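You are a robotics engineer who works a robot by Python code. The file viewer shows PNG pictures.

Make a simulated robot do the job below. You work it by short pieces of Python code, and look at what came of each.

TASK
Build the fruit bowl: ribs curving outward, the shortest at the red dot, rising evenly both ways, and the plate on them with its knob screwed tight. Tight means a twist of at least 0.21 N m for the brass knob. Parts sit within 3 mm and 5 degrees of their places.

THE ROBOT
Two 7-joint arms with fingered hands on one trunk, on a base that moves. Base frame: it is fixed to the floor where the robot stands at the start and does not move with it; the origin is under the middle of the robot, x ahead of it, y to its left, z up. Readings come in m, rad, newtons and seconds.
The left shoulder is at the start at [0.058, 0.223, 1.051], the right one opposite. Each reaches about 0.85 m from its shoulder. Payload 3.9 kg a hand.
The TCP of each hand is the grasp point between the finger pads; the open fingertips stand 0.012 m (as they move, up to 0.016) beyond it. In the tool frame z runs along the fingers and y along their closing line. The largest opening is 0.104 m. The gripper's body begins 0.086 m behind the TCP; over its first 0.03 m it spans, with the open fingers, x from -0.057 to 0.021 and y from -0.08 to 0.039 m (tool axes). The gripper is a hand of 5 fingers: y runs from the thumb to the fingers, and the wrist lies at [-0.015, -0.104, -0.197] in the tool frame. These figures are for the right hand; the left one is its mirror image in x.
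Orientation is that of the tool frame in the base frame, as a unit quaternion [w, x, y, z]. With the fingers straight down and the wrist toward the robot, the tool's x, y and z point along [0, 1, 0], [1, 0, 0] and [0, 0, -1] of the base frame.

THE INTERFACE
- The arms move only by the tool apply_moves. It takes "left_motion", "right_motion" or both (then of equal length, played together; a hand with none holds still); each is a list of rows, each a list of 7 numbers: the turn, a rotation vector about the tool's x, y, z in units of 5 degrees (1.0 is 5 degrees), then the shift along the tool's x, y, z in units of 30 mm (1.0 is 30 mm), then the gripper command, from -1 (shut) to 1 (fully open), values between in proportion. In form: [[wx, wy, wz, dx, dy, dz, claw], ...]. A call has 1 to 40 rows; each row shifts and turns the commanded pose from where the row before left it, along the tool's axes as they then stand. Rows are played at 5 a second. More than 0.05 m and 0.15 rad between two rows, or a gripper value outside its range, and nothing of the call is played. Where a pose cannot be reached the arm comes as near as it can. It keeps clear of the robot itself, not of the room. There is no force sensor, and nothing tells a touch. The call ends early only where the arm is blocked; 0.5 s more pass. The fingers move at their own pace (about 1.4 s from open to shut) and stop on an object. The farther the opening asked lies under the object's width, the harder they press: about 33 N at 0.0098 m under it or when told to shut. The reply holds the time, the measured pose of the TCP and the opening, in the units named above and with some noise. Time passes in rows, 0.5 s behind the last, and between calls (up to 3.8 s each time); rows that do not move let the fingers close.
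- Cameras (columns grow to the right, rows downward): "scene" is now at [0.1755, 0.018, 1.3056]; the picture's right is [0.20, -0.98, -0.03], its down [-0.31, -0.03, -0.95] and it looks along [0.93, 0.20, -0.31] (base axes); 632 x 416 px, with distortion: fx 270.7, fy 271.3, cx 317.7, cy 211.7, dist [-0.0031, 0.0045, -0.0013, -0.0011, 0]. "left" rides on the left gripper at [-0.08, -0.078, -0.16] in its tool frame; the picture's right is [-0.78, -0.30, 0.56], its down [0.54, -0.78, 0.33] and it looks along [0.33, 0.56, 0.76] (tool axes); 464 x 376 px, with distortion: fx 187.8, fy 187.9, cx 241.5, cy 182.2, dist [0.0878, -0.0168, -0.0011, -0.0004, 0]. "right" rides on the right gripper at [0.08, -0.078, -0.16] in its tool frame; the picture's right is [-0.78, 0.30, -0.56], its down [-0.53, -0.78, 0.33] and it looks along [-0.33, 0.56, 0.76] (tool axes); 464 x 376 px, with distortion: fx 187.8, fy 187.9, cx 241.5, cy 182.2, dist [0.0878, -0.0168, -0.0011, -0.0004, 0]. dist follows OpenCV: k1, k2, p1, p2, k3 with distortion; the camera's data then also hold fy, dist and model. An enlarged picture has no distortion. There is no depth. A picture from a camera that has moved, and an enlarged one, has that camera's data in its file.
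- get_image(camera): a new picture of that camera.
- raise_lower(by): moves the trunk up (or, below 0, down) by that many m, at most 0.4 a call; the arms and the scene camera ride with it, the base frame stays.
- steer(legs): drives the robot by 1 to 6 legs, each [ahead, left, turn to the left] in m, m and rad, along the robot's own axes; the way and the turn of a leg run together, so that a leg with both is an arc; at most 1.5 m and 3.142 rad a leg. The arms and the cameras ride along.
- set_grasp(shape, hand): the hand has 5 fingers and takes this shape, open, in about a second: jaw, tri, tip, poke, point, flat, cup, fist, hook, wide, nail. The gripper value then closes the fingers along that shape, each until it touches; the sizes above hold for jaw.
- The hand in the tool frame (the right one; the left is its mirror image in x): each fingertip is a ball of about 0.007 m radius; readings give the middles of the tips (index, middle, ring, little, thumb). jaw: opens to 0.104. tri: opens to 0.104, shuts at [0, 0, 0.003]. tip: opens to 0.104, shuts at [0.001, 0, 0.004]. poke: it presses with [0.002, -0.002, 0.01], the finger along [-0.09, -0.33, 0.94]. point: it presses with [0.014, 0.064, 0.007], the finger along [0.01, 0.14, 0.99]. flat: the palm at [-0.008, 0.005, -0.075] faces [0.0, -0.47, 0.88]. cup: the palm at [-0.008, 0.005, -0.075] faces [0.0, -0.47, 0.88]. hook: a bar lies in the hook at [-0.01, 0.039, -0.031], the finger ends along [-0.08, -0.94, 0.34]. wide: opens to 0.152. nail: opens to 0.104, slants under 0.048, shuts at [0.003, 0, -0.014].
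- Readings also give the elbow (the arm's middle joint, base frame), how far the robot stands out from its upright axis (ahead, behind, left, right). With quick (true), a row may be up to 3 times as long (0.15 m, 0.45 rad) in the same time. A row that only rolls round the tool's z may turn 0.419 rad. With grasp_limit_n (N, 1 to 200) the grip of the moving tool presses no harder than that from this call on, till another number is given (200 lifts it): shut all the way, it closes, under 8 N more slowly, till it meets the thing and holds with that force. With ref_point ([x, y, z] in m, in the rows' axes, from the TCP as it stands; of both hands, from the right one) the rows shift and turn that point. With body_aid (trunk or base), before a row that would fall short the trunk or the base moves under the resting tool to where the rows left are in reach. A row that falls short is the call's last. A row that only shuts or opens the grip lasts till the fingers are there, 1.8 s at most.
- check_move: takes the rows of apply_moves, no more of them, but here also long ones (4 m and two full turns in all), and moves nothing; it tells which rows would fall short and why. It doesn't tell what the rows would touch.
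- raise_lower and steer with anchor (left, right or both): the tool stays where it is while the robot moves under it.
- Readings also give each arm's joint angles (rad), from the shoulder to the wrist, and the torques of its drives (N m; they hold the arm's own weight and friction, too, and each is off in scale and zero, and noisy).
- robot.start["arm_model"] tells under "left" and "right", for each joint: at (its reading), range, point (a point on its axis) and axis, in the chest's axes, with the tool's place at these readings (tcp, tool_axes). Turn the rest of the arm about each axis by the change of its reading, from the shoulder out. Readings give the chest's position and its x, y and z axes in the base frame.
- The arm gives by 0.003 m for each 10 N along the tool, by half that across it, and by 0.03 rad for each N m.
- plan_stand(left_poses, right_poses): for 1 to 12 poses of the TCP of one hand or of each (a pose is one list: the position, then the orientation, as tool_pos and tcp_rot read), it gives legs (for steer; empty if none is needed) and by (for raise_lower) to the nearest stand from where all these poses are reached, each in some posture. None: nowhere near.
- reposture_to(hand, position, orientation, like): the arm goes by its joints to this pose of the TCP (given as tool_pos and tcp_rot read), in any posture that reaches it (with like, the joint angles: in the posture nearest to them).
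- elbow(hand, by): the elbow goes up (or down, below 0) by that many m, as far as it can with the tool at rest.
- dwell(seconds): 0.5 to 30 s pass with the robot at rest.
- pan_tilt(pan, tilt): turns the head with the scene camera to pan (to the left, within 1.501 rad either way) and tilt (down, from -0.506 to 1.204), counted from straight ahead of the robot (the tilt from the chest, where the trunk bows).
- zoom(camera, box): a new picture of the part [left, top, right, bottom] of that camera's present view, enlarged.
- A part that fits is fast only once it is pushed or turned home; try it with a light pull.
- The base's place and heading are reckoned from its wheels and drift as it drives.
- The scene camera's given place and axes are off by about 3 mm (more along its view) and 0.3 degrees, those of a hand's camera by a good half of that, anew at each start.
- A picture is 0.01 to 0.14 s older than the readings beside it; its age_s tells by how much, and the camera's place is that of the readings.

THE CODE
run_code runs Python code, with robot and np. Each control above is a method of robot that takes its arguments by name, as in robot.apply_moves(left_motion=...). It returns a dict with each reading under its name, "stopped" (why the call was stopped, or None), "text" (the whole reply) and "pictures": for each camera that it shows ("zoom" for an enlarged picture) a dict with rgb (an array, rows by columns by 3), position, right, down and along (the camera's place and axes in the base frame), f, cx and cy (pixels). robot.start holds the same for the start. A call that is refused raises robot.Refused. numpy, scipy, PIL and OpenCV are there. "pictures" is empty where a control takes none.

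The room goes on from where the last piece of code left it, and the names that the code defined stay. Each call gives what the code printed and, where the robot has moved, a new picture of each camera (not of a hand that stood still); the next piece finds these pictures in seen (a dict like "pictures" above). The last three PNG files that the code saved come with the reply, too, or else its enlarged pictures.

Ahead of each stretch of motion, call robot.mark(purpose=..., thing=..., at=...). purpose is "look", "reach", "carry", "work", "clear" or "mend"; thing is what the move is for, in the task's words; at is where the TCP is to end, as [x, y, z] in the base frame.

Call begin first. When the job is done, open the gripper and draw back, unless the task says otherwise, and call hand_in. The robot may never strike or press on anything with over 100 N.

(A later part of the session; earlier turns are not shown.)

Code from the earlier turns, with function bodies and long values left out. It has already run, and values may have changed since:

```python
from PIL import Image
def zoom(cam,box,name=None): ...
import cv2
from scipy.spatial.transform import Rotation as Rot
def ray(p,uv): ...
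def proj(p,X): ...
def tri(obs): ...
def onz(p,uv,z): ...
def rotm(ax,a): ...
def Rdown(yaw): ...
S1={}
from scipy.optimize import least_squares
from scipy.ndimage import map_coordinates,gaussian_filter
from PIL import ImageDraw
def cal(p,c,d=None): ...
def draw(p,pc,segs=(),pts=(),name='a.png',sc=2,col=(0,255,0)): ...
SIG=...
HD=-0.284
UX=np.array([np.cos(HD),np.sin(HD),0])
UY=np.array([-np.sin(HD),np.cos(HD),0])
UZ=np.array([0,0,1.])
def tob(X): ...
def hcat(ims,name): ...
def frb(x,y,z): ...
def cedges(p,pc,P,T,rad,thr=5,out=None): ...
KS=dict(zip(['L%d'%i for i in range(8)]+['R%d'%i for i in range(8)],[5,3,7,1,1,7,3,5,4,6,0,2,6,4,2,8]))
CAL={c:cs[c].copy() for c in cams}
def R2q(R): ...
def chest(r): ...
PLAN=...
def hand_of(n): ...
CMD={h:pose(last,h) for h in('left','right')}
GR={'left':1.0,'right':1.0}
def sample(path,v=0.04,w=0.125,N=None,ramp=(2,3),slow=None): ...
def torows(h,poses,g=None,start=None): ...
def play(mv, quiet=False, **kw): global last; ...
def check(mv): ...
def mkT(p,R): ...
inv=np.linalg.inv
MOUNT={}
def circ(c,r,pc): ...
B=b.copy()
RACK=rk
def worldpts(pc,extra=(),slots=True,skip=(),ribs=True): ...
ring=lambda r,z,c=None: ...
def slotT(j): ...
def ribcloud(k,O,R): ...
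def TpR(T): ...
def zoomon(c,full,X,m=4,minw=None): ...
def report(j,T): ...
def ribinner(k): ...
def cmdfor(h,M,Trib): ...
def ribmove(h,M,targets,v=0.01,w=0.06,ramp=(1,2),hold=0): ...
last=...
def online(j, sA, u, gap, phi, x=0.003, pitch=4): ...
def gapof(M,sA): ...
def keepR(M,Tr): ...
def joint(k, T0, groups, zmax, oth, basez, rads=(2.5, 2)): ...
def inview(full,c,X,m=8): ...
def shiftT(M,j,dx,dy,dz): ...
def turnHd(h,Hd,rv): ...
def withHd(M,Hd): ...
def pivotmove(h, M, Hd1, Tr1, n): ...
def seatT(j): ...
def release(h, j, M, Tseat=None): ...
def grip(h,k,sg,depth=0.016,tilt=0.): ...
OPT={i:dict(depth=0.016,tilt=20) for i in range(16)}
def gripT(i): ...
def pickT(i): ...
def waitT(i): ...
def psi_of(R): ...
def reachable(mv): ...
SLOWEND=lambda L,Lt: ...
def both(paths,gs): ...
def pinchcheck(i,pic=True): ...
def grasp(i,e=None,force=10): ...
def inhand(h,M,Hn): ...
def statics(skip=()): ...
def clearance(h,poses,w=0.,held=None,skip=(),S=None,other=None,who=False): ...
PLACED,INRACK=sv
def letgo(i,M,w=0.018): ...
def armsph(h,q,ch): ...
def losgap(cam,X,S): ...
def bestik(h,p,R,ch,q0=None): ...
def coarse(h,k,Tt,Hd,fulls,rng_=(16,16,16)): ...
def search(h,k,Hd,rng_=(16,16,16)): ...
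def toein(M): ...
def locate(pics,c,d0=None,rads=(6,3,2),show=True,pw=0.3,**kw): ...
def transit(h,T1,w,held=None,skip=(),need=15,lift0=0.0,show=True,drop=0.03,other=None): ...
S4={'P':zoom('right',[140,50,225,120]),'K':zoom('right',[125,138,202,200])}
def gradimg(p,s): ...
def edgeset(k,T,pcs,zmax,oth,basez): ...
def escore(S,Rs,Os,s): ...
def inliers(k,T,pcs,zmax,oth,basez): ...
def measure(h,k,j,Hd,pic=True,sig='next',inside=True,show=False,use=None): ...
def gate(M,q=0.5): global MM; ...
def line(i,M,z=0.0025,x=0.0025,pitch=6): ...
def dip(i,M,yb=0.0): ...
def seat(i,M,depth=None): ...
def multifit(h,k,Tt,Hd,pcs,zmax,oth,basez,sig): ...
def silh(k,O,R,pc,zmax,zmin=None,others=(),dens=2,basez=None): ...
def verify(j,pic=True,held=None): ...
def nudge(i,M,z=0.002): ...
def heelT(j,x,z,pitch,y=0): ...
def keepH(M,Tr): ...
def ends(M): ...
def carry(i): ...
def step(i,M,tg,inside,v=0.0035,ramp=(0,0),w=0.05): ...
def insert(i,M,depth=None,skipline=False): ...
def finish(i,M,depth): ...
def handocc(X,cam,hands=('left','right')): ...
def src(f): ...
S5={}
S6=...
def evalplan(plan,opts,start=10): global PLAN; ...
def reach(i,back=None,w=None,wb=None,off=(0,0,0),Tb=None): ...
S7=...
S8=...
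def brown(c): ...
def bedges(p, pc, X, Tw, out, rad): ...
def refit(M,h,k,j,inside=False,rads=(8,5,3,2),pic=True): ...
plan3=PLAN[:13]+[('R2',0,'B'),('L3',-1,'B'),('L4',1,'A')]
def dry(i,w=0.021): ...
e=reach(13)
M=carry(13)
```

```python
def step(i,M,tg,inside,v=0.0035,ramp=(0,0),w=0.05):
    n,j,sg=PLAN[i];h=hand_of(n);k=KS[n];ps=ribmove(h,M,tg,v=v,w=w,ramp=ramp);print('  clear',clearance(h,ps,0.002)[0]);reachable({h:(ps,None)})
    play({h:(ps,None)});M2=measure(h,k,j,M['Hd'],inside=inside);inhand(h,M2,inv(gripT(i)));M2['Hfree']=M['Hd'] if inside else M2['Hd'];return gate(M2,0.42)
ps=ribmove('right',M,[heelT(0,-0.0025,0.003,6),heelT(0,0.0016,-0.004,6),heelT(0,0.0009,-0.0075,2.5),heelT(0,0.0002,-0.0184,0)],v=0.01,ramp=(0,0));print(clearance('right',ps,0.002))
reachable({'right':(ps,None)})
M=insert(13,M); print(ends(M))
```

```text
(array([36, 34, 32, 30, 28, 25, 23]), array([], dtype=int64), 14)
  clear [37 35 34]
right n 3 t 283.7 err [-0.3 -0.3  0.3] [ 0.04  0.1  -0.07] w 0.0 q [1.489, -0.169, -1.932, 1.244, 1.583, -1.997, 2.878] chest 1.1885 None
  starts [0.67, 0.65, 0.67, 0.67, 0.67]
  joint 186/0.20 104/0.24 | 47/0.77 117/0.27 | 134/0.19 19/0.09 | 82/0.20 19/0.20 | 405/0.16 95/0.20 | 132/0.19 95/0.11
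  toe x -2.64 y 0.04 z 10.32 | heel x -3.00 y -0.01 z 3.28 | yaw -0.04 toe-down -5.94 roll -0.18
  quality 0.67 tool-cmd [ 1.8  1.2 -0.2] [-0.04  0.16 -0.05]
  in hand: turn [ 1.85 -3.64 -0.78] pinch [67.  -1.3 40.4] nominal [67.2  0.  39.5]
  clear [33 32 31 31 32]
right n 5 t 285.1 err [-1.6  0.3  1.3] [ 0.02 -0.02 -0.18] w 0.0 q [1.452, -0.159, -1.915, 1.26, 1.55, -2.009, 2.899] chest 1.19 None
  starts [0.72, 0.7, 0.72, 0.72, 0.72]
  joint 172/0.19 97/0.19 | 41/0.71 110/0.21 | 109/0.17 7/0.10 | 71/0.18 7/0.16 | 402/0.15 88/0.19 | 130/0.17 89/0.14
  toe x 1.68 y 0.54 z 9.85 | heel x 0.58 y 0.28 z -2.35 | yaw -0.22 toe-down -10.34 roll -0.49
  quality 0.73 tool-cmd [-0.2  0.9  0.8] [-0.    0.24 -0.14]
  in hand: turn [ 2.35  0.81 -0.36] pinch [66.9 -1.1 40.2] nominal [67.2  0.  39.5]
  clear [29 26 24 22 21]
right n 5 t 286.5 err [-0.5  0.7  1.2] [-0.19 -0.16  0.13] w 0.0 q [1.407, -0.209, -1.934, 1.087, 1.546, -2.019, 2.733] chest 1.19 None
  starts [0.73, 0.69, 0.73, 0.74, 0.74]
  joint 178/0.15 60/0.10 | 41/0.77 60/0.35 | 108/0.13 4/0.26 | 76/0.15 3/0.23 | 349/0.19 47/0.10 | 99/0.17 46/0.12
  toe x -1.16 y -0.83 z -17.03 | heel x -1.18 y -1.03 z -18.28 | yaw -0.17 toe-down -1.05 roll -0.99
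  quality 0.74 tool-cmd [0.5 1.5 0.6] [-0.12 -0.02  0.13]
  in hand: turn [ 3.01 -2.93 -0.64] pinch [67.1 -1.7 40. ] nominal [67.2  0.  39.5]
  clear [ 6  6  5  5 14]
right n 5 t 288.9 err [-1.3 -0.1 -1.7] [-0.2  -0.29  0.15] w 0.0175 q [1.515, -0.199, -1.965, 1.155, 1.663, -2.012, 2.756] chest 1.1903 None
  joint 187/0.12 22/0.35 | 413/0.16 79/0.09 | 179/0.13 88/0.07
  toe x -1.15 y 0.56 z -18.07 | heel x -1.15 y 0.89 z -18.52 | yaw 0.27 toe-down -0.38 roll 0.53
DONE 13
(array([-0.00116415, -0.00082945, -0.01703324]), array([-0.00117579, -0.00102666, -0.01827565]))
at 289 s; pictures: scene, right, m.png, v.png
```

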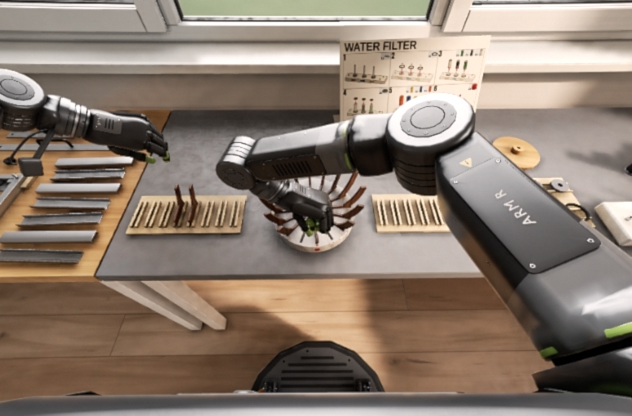

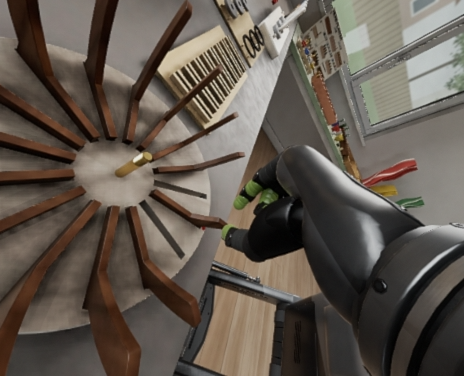

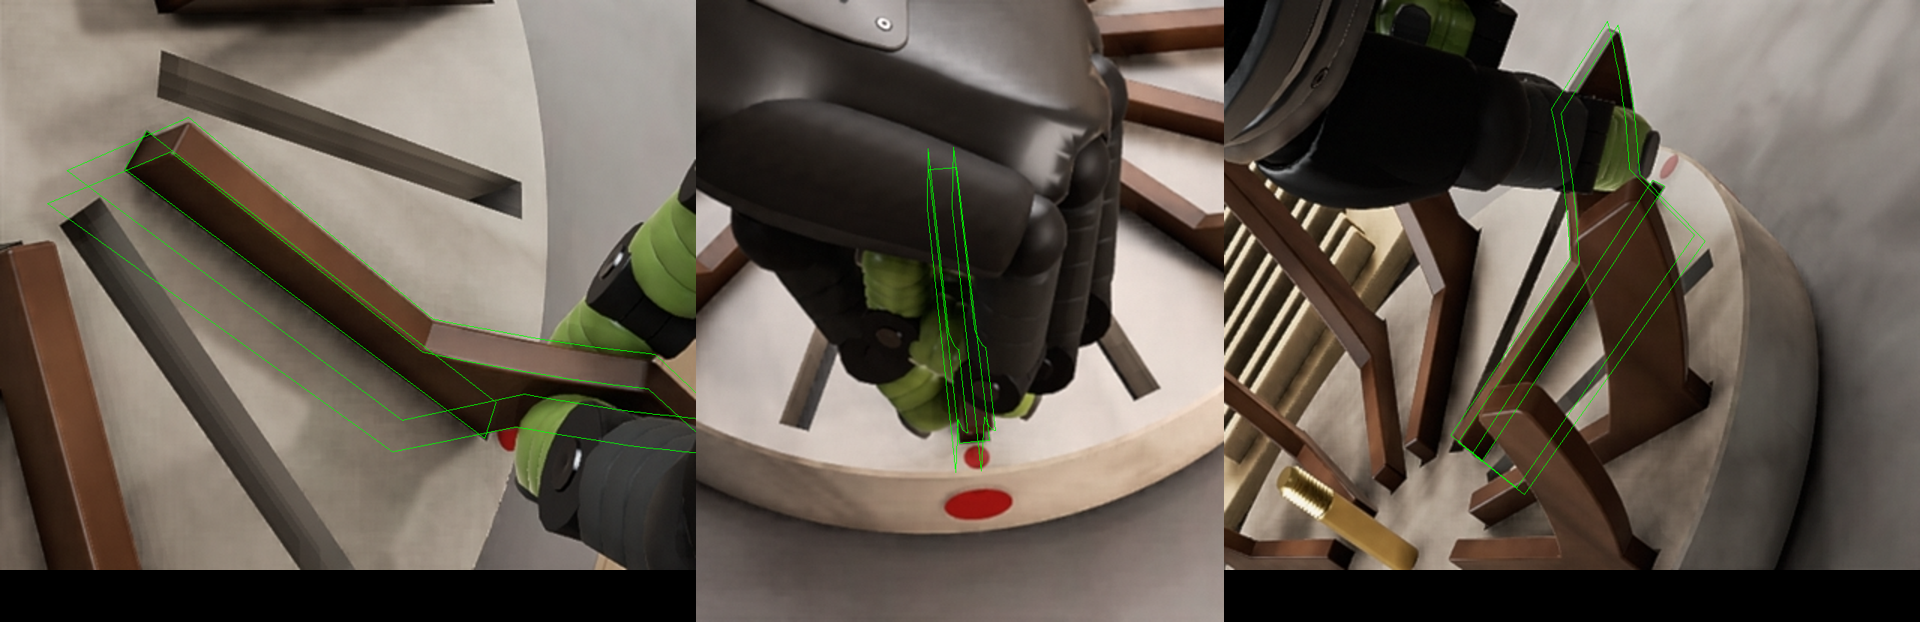

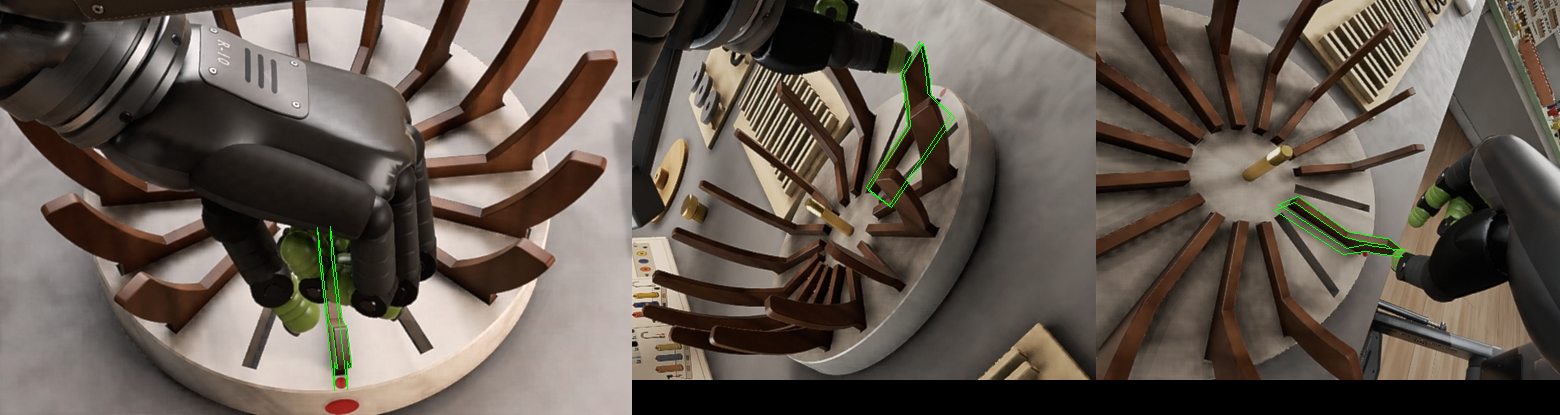

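```python
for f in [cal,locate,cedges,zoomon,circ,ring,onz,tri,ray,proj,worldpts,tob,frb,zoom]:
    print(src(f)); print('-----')
print(CAL,SIG)
S9={'P':robot.zoom(camera='scene',box=[464,117,569,186])['pictures']['zoom']}
fl=robot.get_image(camera='left')['pictures']['left']
S9['Kl']=zoomon('left',fl,np.array([frb(0.16,-0.39,0.80),frb(0.23,-0.64,0.79)]),8)
hcat([Image.fromarray(S9['P']['rgb']),Image.fromarray(S9['Kl']['rgb']),Image.fromarray(S1['K']['rgb'])],'a.png')
hcat([Image.fromarray(s['K']['rgb']) for s in (S4,S5,S6,S7,S8)],'b.png')
hcat([Image.fromarray(s['P']['rgb']) for s in (S1,S4,S5,S8)],'c.png')
```

```text
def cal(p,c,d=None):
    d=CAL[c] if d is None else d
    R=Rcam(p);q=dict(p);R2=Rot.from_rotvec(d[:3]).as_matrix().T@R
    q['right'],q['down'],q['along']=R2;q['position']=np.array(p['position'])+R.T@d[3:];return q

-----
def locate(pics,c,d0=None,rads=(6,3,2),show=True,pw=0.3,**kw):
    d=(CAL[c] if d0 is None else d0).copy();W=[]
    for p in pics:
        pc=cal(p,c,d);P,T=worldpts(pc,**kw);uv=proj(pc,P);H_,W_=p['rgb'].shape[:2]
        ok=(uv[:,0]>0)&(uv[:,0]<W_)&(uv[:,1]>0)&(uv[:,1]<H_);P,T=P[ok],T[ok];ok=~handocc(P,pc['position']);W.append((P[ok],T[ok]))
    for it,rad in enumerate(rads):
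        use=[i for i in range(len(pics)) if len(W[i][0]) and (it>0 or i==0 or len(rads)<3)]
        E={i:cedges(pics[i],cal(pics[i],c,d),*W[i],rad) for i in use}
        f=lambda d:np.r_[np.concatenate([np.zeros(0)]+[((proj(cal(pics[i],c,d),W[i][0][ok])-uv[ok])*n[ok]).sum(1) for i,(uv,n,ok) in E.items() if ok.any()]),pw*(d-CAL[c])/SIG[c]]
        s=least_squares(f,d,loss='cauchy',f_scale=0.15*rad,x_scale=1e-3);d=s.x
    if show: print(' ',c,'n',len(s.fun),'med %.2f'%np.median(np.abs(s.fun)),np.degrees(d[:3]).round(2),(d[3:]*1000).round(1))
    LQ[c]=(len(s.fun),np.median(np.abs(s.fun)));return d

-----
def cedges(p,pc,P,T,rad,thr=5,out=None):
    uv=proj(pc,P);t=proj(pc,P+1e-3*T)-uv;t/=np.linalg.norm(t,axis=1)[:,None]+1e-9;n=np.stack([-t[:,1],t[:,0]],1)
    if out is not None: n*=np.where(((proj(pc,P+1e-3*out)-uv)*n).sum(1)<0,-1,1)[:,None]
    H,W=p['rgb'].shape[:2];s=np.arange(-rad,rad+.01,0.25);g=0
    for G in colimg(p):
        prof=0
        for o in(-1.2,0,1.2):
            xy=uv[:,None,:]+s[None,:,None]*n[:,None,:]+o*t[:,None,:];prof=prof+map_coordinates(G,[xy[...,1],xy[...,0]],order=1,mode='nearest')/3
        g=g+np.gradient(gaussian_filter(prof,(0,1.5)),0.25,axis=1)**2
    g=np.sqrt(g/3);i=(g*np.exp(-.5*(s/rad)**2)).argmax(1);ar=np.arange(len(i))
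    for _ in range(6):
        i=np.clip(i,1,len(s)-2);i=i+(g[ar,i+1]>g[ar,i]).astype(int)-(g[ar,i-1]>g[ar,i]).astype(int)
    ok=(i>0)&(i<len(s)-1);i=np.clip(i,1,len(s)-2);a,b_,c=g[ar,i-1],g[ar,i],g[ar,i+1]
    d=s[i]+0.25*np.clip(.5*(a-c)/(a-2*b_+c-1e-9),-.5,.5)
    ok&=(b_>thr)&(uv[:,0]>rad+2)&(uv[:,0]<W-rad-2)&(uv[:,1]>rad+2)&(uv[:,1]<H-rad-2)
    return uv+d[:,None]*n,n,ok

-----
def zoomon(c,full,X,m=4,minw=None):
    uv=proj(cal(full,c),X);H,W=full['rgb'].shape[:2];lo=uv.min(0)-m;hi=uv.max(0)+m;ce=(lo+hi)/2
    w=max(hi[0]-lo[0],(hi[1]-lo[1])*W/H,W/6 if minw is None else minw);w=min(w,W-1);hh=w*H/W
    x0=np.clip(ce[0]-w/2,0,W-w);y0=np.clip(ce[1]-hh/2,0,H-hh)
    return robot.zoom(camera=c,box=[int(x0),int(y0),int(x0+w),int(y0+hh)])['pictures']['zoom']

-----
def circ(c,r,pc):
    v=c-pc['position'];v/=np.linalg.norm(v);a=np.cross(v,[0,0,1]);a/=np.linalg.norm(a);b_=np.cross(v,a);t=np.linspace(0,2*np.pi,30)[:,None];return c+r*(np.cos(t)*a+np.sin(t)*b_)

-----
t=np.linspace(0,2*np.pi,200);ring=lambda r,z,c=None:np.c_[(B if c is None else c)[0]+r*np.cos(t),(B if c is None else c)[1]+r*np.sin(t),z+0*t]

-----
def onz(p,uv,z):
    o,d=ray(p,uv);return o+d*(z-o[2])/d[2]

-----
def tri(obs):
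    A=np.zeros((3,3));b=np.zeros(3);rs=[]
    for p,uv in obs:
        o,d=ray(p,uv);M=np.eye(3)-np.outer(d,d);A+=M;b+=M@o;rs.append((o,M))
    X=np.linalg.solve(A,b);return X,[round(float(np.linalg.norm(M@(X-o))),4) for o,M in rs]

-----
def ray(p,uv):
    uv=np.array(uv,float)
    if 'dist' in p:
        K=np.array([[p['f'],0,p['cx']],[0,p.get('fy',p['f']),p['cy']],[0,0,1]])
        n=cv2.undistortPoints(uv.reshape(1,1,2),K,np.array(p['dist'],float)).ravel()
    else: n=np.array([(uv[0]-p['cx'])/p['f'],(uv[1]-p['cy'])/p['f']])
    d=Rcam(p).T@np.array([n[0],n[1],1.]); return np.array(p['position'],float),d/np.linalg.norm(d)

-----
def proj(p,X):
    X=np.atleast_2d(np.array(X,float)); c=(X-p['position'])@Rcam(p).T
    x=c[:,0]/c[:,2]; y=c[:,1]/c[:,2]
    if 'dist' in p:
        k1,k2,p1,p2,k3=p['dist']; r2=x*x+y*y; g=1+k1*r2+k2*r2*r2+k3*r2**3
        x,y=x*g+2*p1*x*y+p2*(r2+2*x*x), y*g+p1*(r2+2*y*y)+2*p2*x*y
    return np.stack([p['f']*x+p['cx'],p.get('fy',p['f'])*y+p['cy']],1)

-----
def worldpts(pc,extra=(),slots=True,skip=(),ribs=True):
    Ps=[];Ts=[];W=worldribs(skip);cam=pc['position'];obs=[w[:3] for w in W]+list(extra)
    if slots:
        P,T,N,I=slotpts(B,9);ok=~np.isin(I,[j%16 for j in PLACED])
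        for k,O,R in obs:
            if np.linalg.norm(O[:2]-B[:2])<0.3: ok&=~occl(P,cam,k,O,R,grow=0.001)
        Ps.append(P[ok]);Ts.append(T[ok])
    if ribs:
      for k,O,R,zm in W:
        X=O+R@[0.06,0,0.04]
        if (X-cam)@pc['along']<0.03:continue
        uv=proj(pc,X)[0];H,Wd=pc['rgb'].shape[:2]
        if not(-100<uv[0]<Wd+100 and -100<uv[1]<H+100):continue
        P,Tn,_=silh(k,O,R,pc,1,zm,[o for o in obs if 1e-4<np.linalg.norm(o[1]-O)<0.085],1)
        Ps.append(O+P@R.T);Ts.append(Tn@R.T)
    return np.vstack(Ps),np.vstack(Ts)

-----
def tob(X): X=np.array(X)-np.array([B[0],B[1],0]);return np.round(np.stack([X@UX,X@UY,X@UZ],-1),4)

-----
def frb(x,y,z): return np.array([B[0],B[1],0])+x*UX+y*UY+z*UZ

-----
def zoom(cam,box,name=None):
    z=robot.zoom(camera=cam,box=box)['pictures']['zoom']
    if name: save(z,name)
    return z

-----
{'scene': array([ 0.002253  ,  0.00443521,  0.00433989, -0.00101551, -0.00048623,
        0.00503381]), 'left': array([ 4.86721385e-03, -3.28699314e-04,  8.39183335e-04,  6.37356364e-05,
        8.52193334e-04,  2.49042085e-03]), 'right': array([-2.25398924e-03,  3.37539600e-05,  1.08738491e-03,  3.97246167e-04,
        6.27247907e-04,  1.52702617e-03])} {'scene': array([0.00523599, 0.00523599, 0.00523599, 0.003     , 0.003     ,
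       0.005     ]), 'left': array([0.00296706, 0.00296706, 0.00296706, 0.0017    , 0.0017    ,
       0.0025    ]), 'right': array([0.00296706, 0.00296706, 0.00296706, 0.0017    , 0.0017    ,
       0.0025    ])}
at 289 s; pictures: a.png
```

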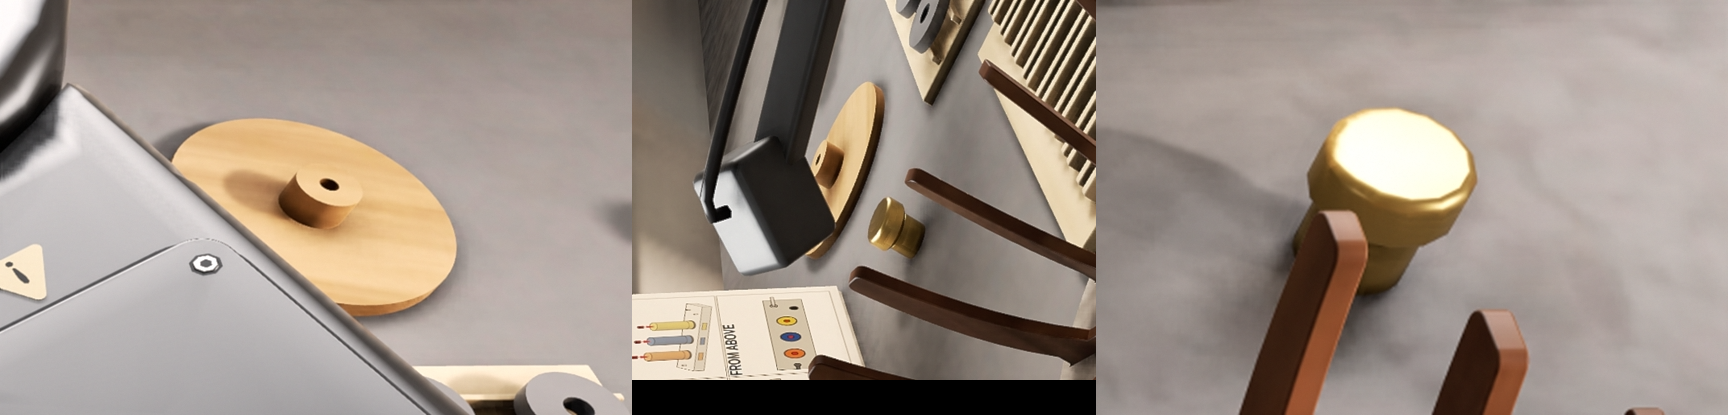

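```python
X,res=tri([(cal(S5['P'],'right'),(238,148)),(cal(S9['P'],'scene'),(329,184.5))]);print(X,tob(X),res)
th=np.linspace(0,2*np.pi,90,endpoint=False)
def cpts(cx,cy,r,z,a=None):
    a=th if a is None else a;return np.c_[cx+r*np.cos(a),cy+r*np.sin(a),z+0*a],np.c_[-np.sin(a),np.cos(a),0*a]
def platepts(x,pc):
    # x: cx,cy,zbottom,R,t,rh,hh,rhole ; returns list of (name,angles)
    az=np.arctan2(*(pc['position'][:2]-x[:2])[::-1]);near=np.cos(th-az)
    return [('top',th),('bot',th[near>0.35]),('hubtop',th[::2]),('hubbot',th[near>0.35][::2]),('hole',th[::5])]
def plcirc(x,nm,a):
    r,z={'top':(x[3],x[2]+x[4]),'bot':(x[3],x[2]),'hubtop':(x[5],x[2]+x[4]+x[6]),'hubbot':(x[5],x[2]+x[4]),'hole':(x[7],x[2]+x[4]+x[6])}[nm];return cpts(x[0],x[1],r,z,a)
def fitplate(x0,views,rads=(8,4,2.5),free=range(8),campri=1.0,pic='c.png',sel=None):
    x=np.r_[x0,np.zeros(3*len(views))];free=list(free)
    def pcx(x,i): p,c,d=views[i];d=(CAL[c] if d is None else d).copy();d[:3]+=x[8+3*i:11+3*i];return cal(p,c,d)
    idx=free+list(range(8,len(x)))
    for rad in rads:
        E=[]
        for i,(p,c,d) in enumerate(views):
            pc=pcx(x,i)
            for nm,a in platepts(x,pc):
                P,T=plcirc(x,nm,a);uv,n,ok=cedges(p,pc,P,T,rad if nm!='hole' else min(rad,3),thr=3)
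                if sel is not None: ok&=sel(i,nm,P,pc)
                if ok.any(): E.append((i,nm,a[ok],uv[ok],n[ok]))
        def f(y):
            z=x.copy();z[idx]=y;return np.r_[np.concatenate([((proj(pcx(z,i),plcirc(z,nm,a)[0])-uv)*n).sum(1)*(0.3 if nm=='bot' else 1) for i,nm,a,uv,n in E]),campri*z[8:]/0.0007]
        s=least_squares(f,x[idx],loss='cauchy',f_scale=0.2*rad,x_scale=1e-3);x[idx]=s.x
    print('  plate',tob(x[:3]),(x[3:8]*1000).round(1),'n',len(s.fun),'med %.2f'%np.median(np.abs(s.fun)),np.degrees(x[8:]).round(2))
    if pic: hcat([draw(p,pcx(x,i),[plcirc(x,nm,np.linspace(0,2*np.pi,60))[0] for nm in('top','bot','hubtop','hubbot','hole')],name=None,sc=1) for i,(p,c,d) in enumerate(views)][:4],pic)
    return x[:8]
x0=np.array([X[0],X[1],X[2]-0.026,0.074,0.008,0.016,0.018,0.0045])
PV=[(S5['P'],'right',None),(S8['P'],'right',None),(S9['P'],'scene',None)]
PL=fitplate(x0,PV,rads=(14,8,4,2.5));print(PL)
```

```text
[ 1.24811968 -0.726241    0.80338877] [ 0.2345 -0.6412  0.8034] [0.001, 0.001]
  plate [ 0.2359 -0.6452  0.7734] [70.2 12.4 16.  16.   4.5] n 535 med 0.17 [-0.04  0.04  0.    0.   -0.01 -0.1   0.02  0.13  0.  ]
[ 1.24839365 -0.73047661  0.77339122  0.07018388  0.01240017  0.01597205
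  0.01599125  0.0045288 ]
at 289 s; pictures: c.png
```

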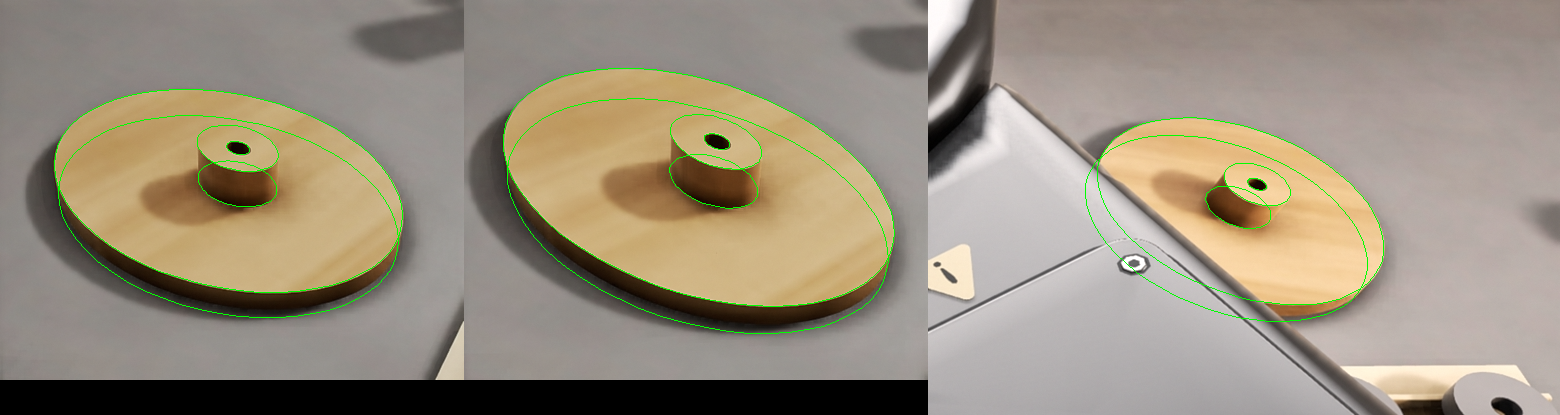

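```python
x0=PL.copy();x0[2]+=x0[4]-0.0075;x0[4]=0.0075
PL=fitplate(x0,PV+[(S1['P'],'scene',None),(S4['P'],'right',None)],rads=(2.5,2),pic=None)
ims=[Image.fromarray(s['K']['rgb']) for s in (S4,S5,S6,S7,S8)]
W=Image.new('RGB',(464*3,376*2))
for a,im in enumerate(ims): W.paste(im,(464*(a%3),380*(a//3)))
S9['K2']=zoomon('left',fl,np.array([frb(0.16,-0.39,0.80)]),8);W.paste(Image.fromarray(S9['K2']['rgb']),(928,380));W.save('b.png')
print([i.size for i in ims])
```

```text
plate [ 0.236  -0.6451  0.7777] [70.2  7.9 16.  16.   4.5] n 910 med 0.13 [-0.06  0.02 -0.   -0.   -0.01 -0.15  0.02  0.1   0.    0.02  0.1   0.
  0.08  0.   -0.01]
[(464, 380), (464, 380), (464, 380), (464, 380), (464, 380)]
at 289 s; pictures: b.png
```

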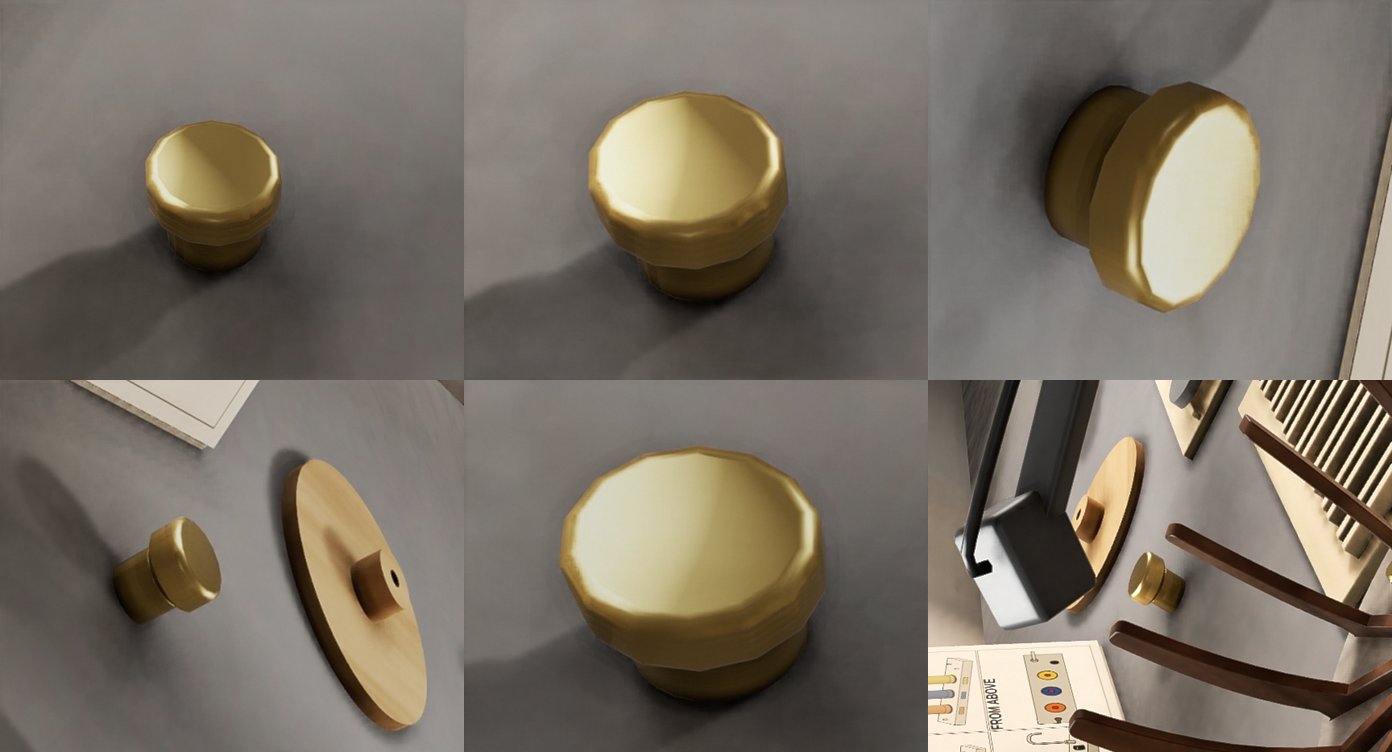

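```python
KV=[(S5['K'],'right',(222,158)),(S6['K'],'right',(272,205)),(S7['K'],'right',(197,178)),(S8['K'],'right',(226,155)),(S1['K'],'scene',(299,152)),(S4['K'],'right',(213,166))]
X,res=tri([(cal(p,c),uv) for p,c,uv in KV]);print(tob(X),res)
from scipy.spatial import ConvexHull
def knobhull(x,pc,part):
    # x: cx,cy,z0,H,Rh,hh,Rs ; outline points (in the picture) of the head or the stem
    a=np.linspace(0,2*np.pi,72,endpoint=False);b=0.0015
    if part=='head': P=np.vstack([cpts(x[0],x[1],r,z,a)[0] for r,z in((x[4]-b,x[2]+x[3]),(x[4]-.3*b,x[2]+x[3]-.3*b),(x[4],x[2]+x[3]-b),(x[4],x[2]+x[3]-x[5]))])
    else: P=np.vstack([cpts(x[0],x[1],x[6],z,a)[0] for z in(x[2],x[2]+x[3]-x[5])])
    uv=proj(pc,P);return uv[ConvexHull(uv).vertices]
def goldmask(p):
    c=gaussian_filter(p['rgb'].astype(float),(1,1,0));m=((c[...,0]-c[...,2])>0.33*c[...,0]+3)&(c[...,1]>0.62*c[...,0])|(c[...,0]>215)&(c[...,0]-c[...,2]>15)
    return m
def knobedge(p,c0):
    from scipy.ndimage import label,binary_fill_holes
    m=binary_fill_holes(goldmask(p));L,n=label(m);m=L==L[int(c0[1]),int(c0[0])];cs,_=cv2.findContours(m.astype(np.uint8),cv2.RETR_EXTERNAL,cv2.CHAIN_APPROX_NONE);return max(cs,key=len)[::4,0].astype(float)
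def sdist(poly,U):
    return np.array([-cv2.pointPolygonTest(poly.astype(np.float32),(float(u[0]),float(u[1])),True) for u in U])
use=[0,1,2,3,5];ED=[knobedge(KV[i][0],KV[i][2]) for i in use]
def f(x):
    o=[]
    for a,(i,U) in enumerate(zip(use,ED)):
        d=CAL['right'].copy();d[:2]+=x[7+2*a:9+2*a];pc=cal(KV[i][0],'right',d);o.append(np.minimum(sdist(knobhull(x,pc,'head'),U),sdist(knobhull(x,pc,'stem'),U)))
    return np.r_[np.concatenate(o),x[7:]/0.0005]
s=least_squares(f,np.r_[X[0],X[1],0.78,X[2]-0.78,0.016,0.011,0.012,np.zeros(10)],loss='cauchy',f_scale=1.5,diff_step=None,x_scale=1e-3,jac=lambda x:np.stack([(f(x+e_)-f(x-e_))/1e-4 for e_ in np.eye(len(x))*5e-5],1))
KN=s.x[:7];print(tob(KN[:3]),(KN[3:]*1000).round(1),np.median(np.abs(s.fun)),np.degrees(s.x[7:]).round(2))
W=Image.new('RGB',(464*3,380*2))
for a,i in enumerate(use):
    d=CAL['right'].copy();d[:2]+=s.x[7+2*a:9+2*a];pc=cal(KV[i][0],'right',d);im=Image.fromarray(KV[i][0]['rgb']);D=ImageDraw.Draw(im)
    for part in('head','stem'): D.polygon([tuple(u) for u in knobhull(KN,pc,part)],outline=(0,255,0))
    W.paste(im,(464*(a%3),380*(a//3)))
W.save('b.png')
```

```text
[ 0.1768 -0.4071  0.8096] [0.001, 0.0006, 0.0006, 0.0016, 0.0025, 0.0007]
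[ 0.1761 -0.4072  0.7817] [29.7 15.3 10.9 11.6] 0.8425858178522496 [ 0.    0.1  -0.12  1.43  0.01  0.14 -0.19 -0.18  0.15  0.02]
at 289 s; pictures: b.png
```

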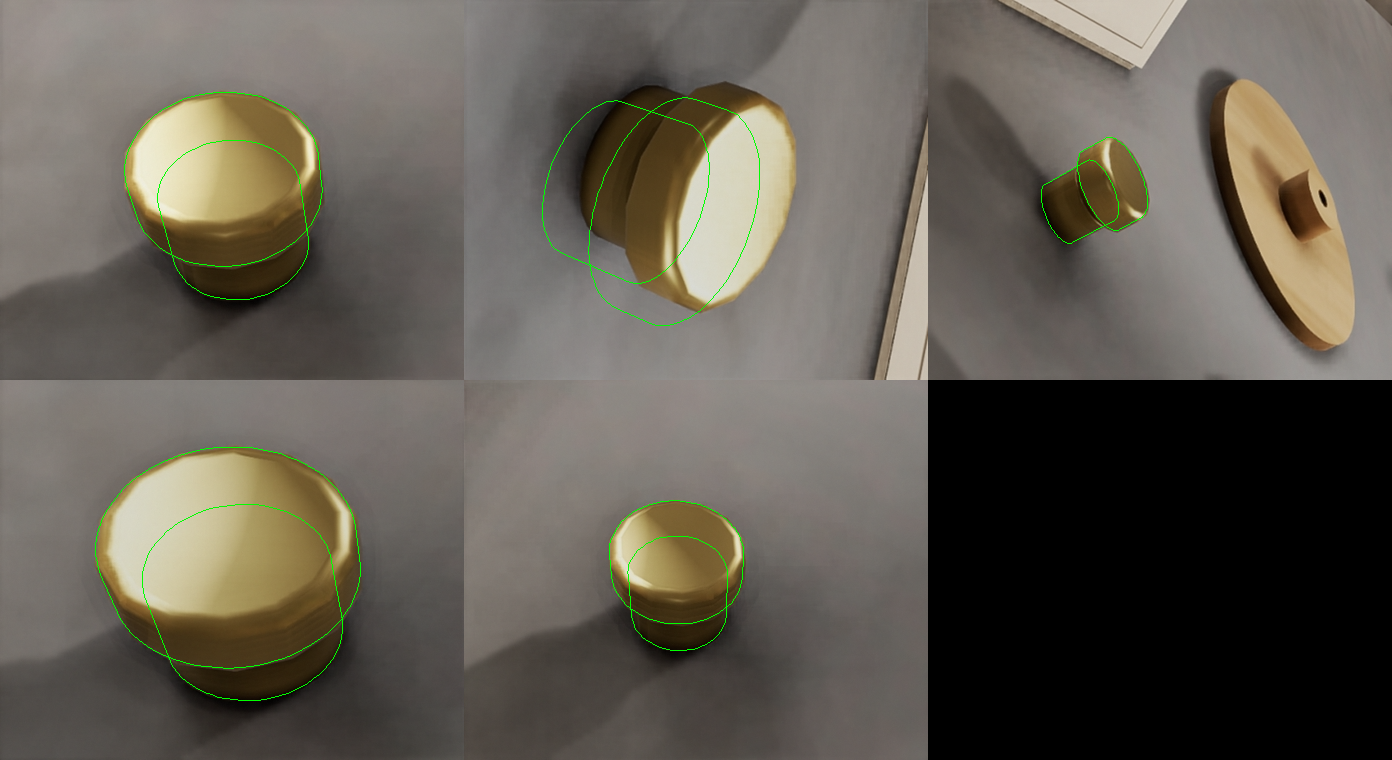

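```python
ch=chest(last);print('chest',tob(ch[0]),ch[1].round(2))
def Rt(psi,tilt=0): return Rdown(HD+np.radians(psi))@rotm([1,0,0],-np.radians(tilt))
print('tilt 20 z axis',(Rt(0,20)[:,2]@np.c_[UX,UY,UZ]).round(2))
pP=np.r_[PL[:2],0.799];pK=np.r_[KN[:2],0.808];pB=np.r_[B[:2],0.84]
for nm,p in(('plate',pP),('knob',pK),('post',pB)):
    for tl in(0,10,20,30):
        print(nm,tl,[(ps,bestik('right',p,Rt(ps,tl),ch)[0]) for ps in ((-60,-45,-30,-15,0,15) if nm!='post' else (-120,-100,-80,-60,0,60,90,110,130,150))])
for ps in(-30,0):
    print(robot.plan_stand(right_poses=[[*map(float,pP),*map(float,R2q(Rt(ps)))]])['text'])
for ps,x_,y_ in((20,-0.13,-0.28),(35,-0.1,-0.28),(45,-0.08,-0.28),(60,-0.05,-0.28)):
    T=mkT(frb(x_,y_,0.94),Rt(ps))@MOUNT['right'];pc=dict(position=T[:3,3],right=T[:3,0],down=T[:3,1],along=T[:3,2],f=187.8,cx=241.5,cy=182.2)
    print(ps,proj(pc,np.array([slotT(-1)[:3,3],slotT(1)[:3,3],frb(-0.1,0.04,0.85),frb(0.1,0,0.81)])).round().tolist(),bestik('right',frb(x_,y_,0.94),Rt(ps),ch)[0])
```

```text
chest [-0.5011 -0.01    1.1903] [[ 0.96  0.28  0.03]
 [-0.28  0.96 -0.01]
 [-0.03 -0.    1.  ]]
tilt 20 z axis [ 0.34 -0.   -0.94]
plate 0 [(-60, None), (-45, None), (-30, None), (-15, None), (0, None), (15, None)]
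plate 10 [(-60, None), (-45, None), (-30, None), (-15, None), (0, None), (15, None)]
plate 20 [(-60, None), (-45, None), (-30, None), (-15, None), (0, None), (15, None)]
plate 30 [(-60, None), (-45, None), (-30, None), (-15, None), (0, None), (15, None)]
knob 0 [(-60, 0.4), (-45, 0.4), (-30, 0.4), (-15, 0.4), (0, 0.4), (15, 0.4)]
knob 10 [(-60, 0.4), (-45, 0.4), (-30, 0.4), (-15, 0.4), (0, 0.4), (15, 0.4)]
knob 20 [(-60, 0.4), (-45, 0.4), (-30, 0.4), (-15, 0.4), (0, 0.4), (15, 0.4)]
knob 30 [(-60, 0.4), (-45, 0.4), (-30, 0.4), (-15, 0.4), (0, 0.4), (15, 0.4)]
post 0 [(-120, 0.02), (-100, 0.12), (-80, 0.12), (-60, 0.25), (0, 0.4), (60, 0.4), (90, 0.4), (110, 0.4), (130, 0.4), (150, 0.25)]
post 10 [(-120, None), (-100, None), (-80, 0.02), (-60, 0.12), (0, 0.4), (60, 0.4), (90, 0.4), (110, 0.4), (130, 0.4), (150, None)]
post 20 [(-120, None), (-100, None), (-80, None), (-60, 0.02), (0, 0.4), (60, 0.4), (90, 0.4), (110, 0.4), (130, 0.25), (150, None)]
post 30 [(-120, None), (-100, None), (-80, None), (-60, 0.02), (0, 0.4), (60, 0.4), (90, 0.4), (110, 0.4), (130, None), (150, None)]
legs: [[0.15, -0.15, 0.0]]
by: -0.1
legs: [[0.225, -0.15, 0.0]]
by: 0.0
20 [[121.0, 78.0], [131.0, 88.0], [55.0, 28.0], [182.0, 60.0]] 0.02
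35 [[151.0, 86.0], [158.0, 96.0], [103.0, 34.0], [212.0, 80.0]] 0.25
45 [[168.0, 91.0], [173.0, 101.0], [130.0, 38.0], [227.0, 93.0]] 0.4
60 [[190.0, 100.0], [192.0, 109.0], [164.0, 47.0], [246.0, 112.0]] 0.4
at 289 s; pictures: scene
```

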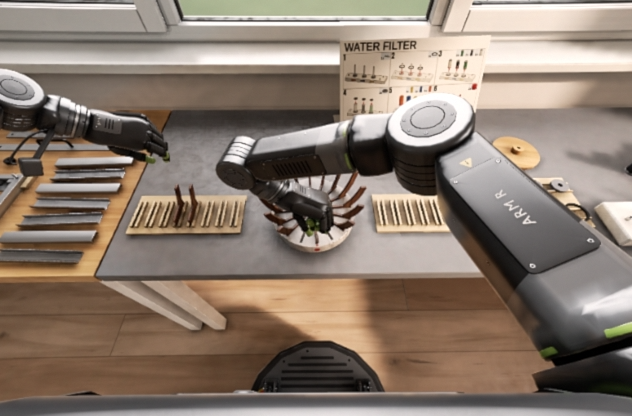

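```python
print(last['text'][-1500:])
for dx,dy,dz in((0.02,-0.2,0),(0.02,-0.28,0),(0.02,-0.35,0),(0.08,-0.15,0),(0.08,-0.2,0),(0.08,-0.25,0),(0.12,-0.15,0),(0.12,-0.2,0)):
    c2=(ch[0]+dx*UX+dy*UY+dz*UZ,ch[1])
    print((dx,dy),'plate',[(ps,bestik('right',pP,Rt(ps,0),c2)[0]) for ps in(-30,-10,10)],[(ps,bestik('right',pP,Rt(ps,12),c2)[0]) for ps in(-30,-10,10)],'\n     post',[(ps,bestik('right',pB,Rt(ps),c2)[0]) for ps in(-100,-80,-60,-30,0,30,90,130,150,170)])
p=robot.zoom(camera='right',box=[150,200,367,376])['pictures']['zoom'];hcat([Image.fromarray((255*(p['rgb']/255.)**0.6).astype(np.uint8)).resize((928,760))],'a.png')
```

```text
clock: 288.9
left_tool_pos: [1.3382, 0.2766, 0.9506]
left_tcp_rot: [0.067, 0.978, -0.109, 0.164]
left_width: 0.0183
left_shape: tip
left_fingertips: [[-0.0008, 0.0165, 0.0044], [0.0085, -0.0037, -0.0472], [0.0248, -0.0069, -0.0561], [0.0373, -0.008, -0.0619], [0.0002, -0.0171, 0.0027]]
left_joint angles: [1.616, 1.164, -1.784, 1.374, 2.388, -0.986, -1.731]
left_joint torques: [15.18, -0.38, 7.72, 2.04, 0.6, 0.03, 0.03]
left_elbow: [1.0394, 0.5267, 1.1901]
right_tool_pos: [1.1055, -0.0278, 0.866]
right_tcp_rot: [0.05, 0.982, -0.105, -0.151]
right_width: 0.0175
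right_shape: tip
right_fingertips: [[-0.0001, 0.0171, 0.0037], [-0.0079, -0.0041, -0.0474], [-0.0254, -0.0074, -0.0554], [-0.0363, -0.0083, -0.0629], [-0.0002, -0.0172, 0.0031]]
right_joint angles: [1.515, -0.199, -1.965, 1.155, 1.663, -2.012, 2.756]
right_joint torques: [12.46, 1.49, 7.31, -0.1, -0.05, -0.72, 0.0]
right_elbow: [1.0175, -0.1505, 1.1546]
right joints allow a turn about the tool's z of: [0.524, -5.236]
trunk travel left (down, up): [-0.305, 0.087]
robot x, y, heading: [0.7349, 0.0787, -0.284]
stands out: [0.56, 0.363, 0.583, 0.284]
chest position: [0.7189, 0.0858, 1.1903]
chest axes: [[0.9594, -0.2806, -0.0293], [0.2806, 0.9598, -0.0026], [0.0289, -0.0057, 0.9996]]
head pan, tilt: [0.0, 0.948]
(0.02, -0.2) plate [(-30, None), (-10, None), (10, None)] [(-30, 0.4), (-10, 0.4), (10, None)] 
     post [(-100, None), (-80, None), (-60, None), (-30, None), (0, 0.02), (30, 0.12), (90, 0.12), (130, None), (150, None), (170, None)]
(0.02, -0.28) plate [(-30, 0.4), (-10, 0.4), (10, None)] [(-30, 0.4), (-10, 0.4), (10, 0.4)] 
     post [(-100, None), (-80, None), (-60, None), (-30, None), (0, None), (30, None), (90, None), (130, None), (150, None), (170, None)]
(0.02, -0.35) plate [(-30, 0.4), (-10, 0.4), (10, 0.4)] [(-30, 0.4), (-10, 0.4), (10, 0.4)] 
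     post [(-100, None), (-80, None), (-60, None), (-30, None), (0, None), (30, None), (90, None), (130, None), (150, None), (170, None)]
(0.08, -0.15) plate [(-30, 0.4), (-10, 0.4), (10, 0.25)] [(-30, 0.4), (-10, 0.4), (10, 0.4)] 
     post [(-100, None), (-80, None), (-60, None), (-30, 0.02), (0, 0.25), (30, 0.4), (90, 0.4), (130, 0.25), (150, 0.02), (170, None)]
(0.08, -0.2) plate [(-30, 0.4), (-10, 0.4), (10, 0.4)] [(-30, 0.4), (-10, 0.4), (10, 0.4)] 
     post [(-100, None), (-80, None), (-60, None), (-30, None), (0, 0.02), (30, 0.25), (90, 0.25), (130, 0.02), (150, None), (170, None)]
(0.08, -0.25) plate [(-30, 0.4), (-10, 0.4), (10, 0.4)] [(-30, 0.4), (-10, 0.4), (10, 0.4)] 
     post [(-100, None), (-80, None), (-60, None), (-30, None), (0, None), (30, 0.02), (90, 0.12), (130, None), (150, None), (170, None)]
(0.12, -0.15) plate [(-30, 0.4), (-10, 0.4), (10, 0.4)] [(-30, 0.4), (-10, 0.4), (10, 0.4)] 
     post [(-100, None), (-80, None), (-60, None), (-30, 0.02), (0, 0.25), (30, 0.4), (90, 0.4), (130, 0.25), (150, 0.12), (170, 0.02)]
(0.12, -0.2) plate [(-30, 0.4), (-10, 0.4), (10, 0.4)] [(-30, 0.4), (-10, 0.4), (10, 0.4)] 
     post [(-100, None), (-80, None), (-60, None), (-30, None), (0, 0.02), (30, 0.25), (90, 0.25), (130, 0.12), (150, None), (170, None)]
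at 289 s; pictures: a.png
```

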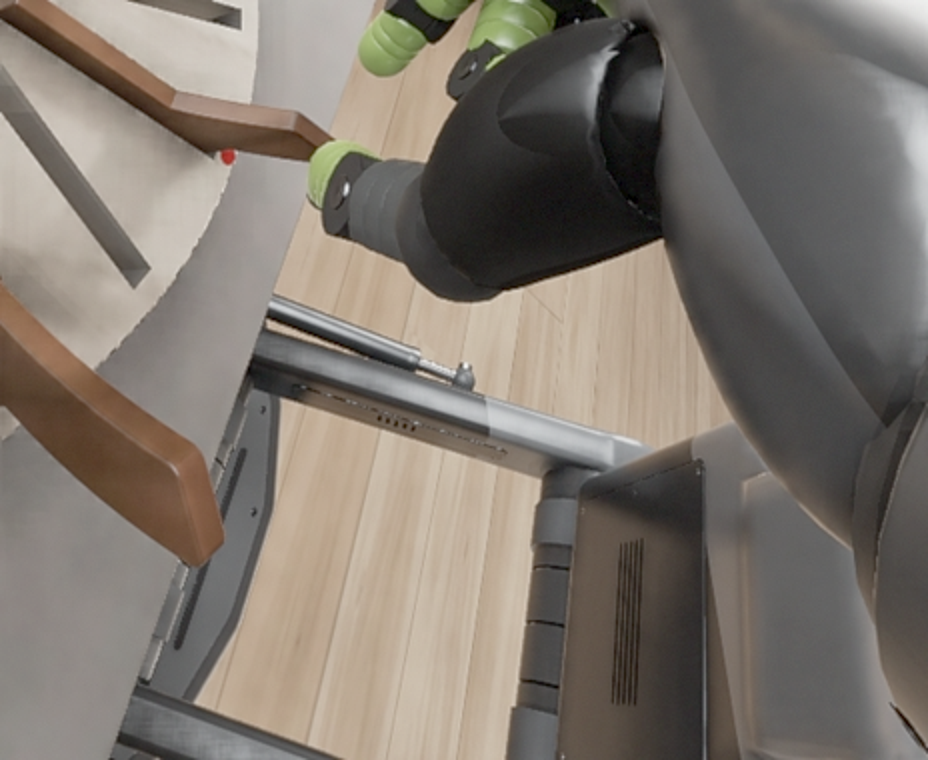

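```python
for a in(0.25,0.32,0.4):
    Rz=rotm([0,0,1],a);c0=np.r_[B[:2],0];c2=(c0+Rz@(ch[0]-c0),Rz@ch[1])
    print(a,'plate',[(ps,bestik('right',pP,Rt(ps,0),c2)[0]) for ps in(-40,-25,-10,10)],'knob',[(ps,bestik('right',pK,Rt(ps,0),c2)[0]) for ps in(-40,-10,30,60,90,120)])
T=pickT(14);T[:3,3]+=RACK['L3'][1]@[0,0.0025,0];clearance('left',[TpR(T)],0.018,skip=('L3',),who=True)
PARKR=mkT(frb(-0.08,-0.29,0.945),Rt(45))
e=reach(14,w=0.018,wb=0.018,off=(0,0.0025,0),Tb=PARKR); print(e)
```

```text
0.25 plate [(-40, 0.4), (-25, 0.25), (-10, None), (10, None)] knob [(-40, 0.4), (-10, 0.4), (30, 0.4), (60, 0.4), (90, None), (120, None)]
0.32 plate [(-40, 0.4), (-25, 0.4), (-10, 0.4), (10, 0.4)] knob [(-40, 0.4), (-10, 0.4), (30, 0.4), (60, 0.4), (90, 0.4), (120, None)]
0.4 plate [(-40, 0.4), (-25, 0.4), (-10, 0.4), (10, 0.4)] knob [(-40, 0.4), (-10, 0.4), (30, 0.4), (60, 0.4), (90, 0.4), (120, 0.4)]
   nearest sphere [-3. 24. -9.  8.] to [0.0361 0.3128 0.8493] 1.4 other hand 191
  arch 0.876 turn -0 clear [86 81 77 72 67 62 57 53 48 43 39 34 30 25 21 17 13  9  7  5  5  3  2]
  arch 0.945 turn 130 clear [ 15  28  42  56  68  70  70  70  68  68  68  67  68  72  77  84  93 102
 113 123 134 146 158]
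  hand gap 156
left n 23 t 294.3 err [ 1.4 -0.1  0.1] [ 0.11 -0.09 -0.09] w 0.0183 q [1.309, 1.117, -1.709, 1.279, 2.506, -0.808, -2.044] chest 1.1899 None
right n 23 t 294.3 err [-1.3 -1.1  0.8] [ 0.06  0.1  -0.22] w 0.0175 q [1.957, 1.368, -2.128, 2.096, 1.593, -0.714, -0.105] chest 1.1899 None
  left n 353 med 0.15 [ 0.21 -0.06  0.06] [0.1 0.7 2. ]
  pinch error (rib frame mm) [0.9 1.8 0.2] tips [[-0.0008, 0.0165, 0.0044], [0.0002, -0.0171, 0.0027]]
[0.0008987  0.00176855 0.00023463]
at 294 s; pictures: scene, right, left, p.png
```

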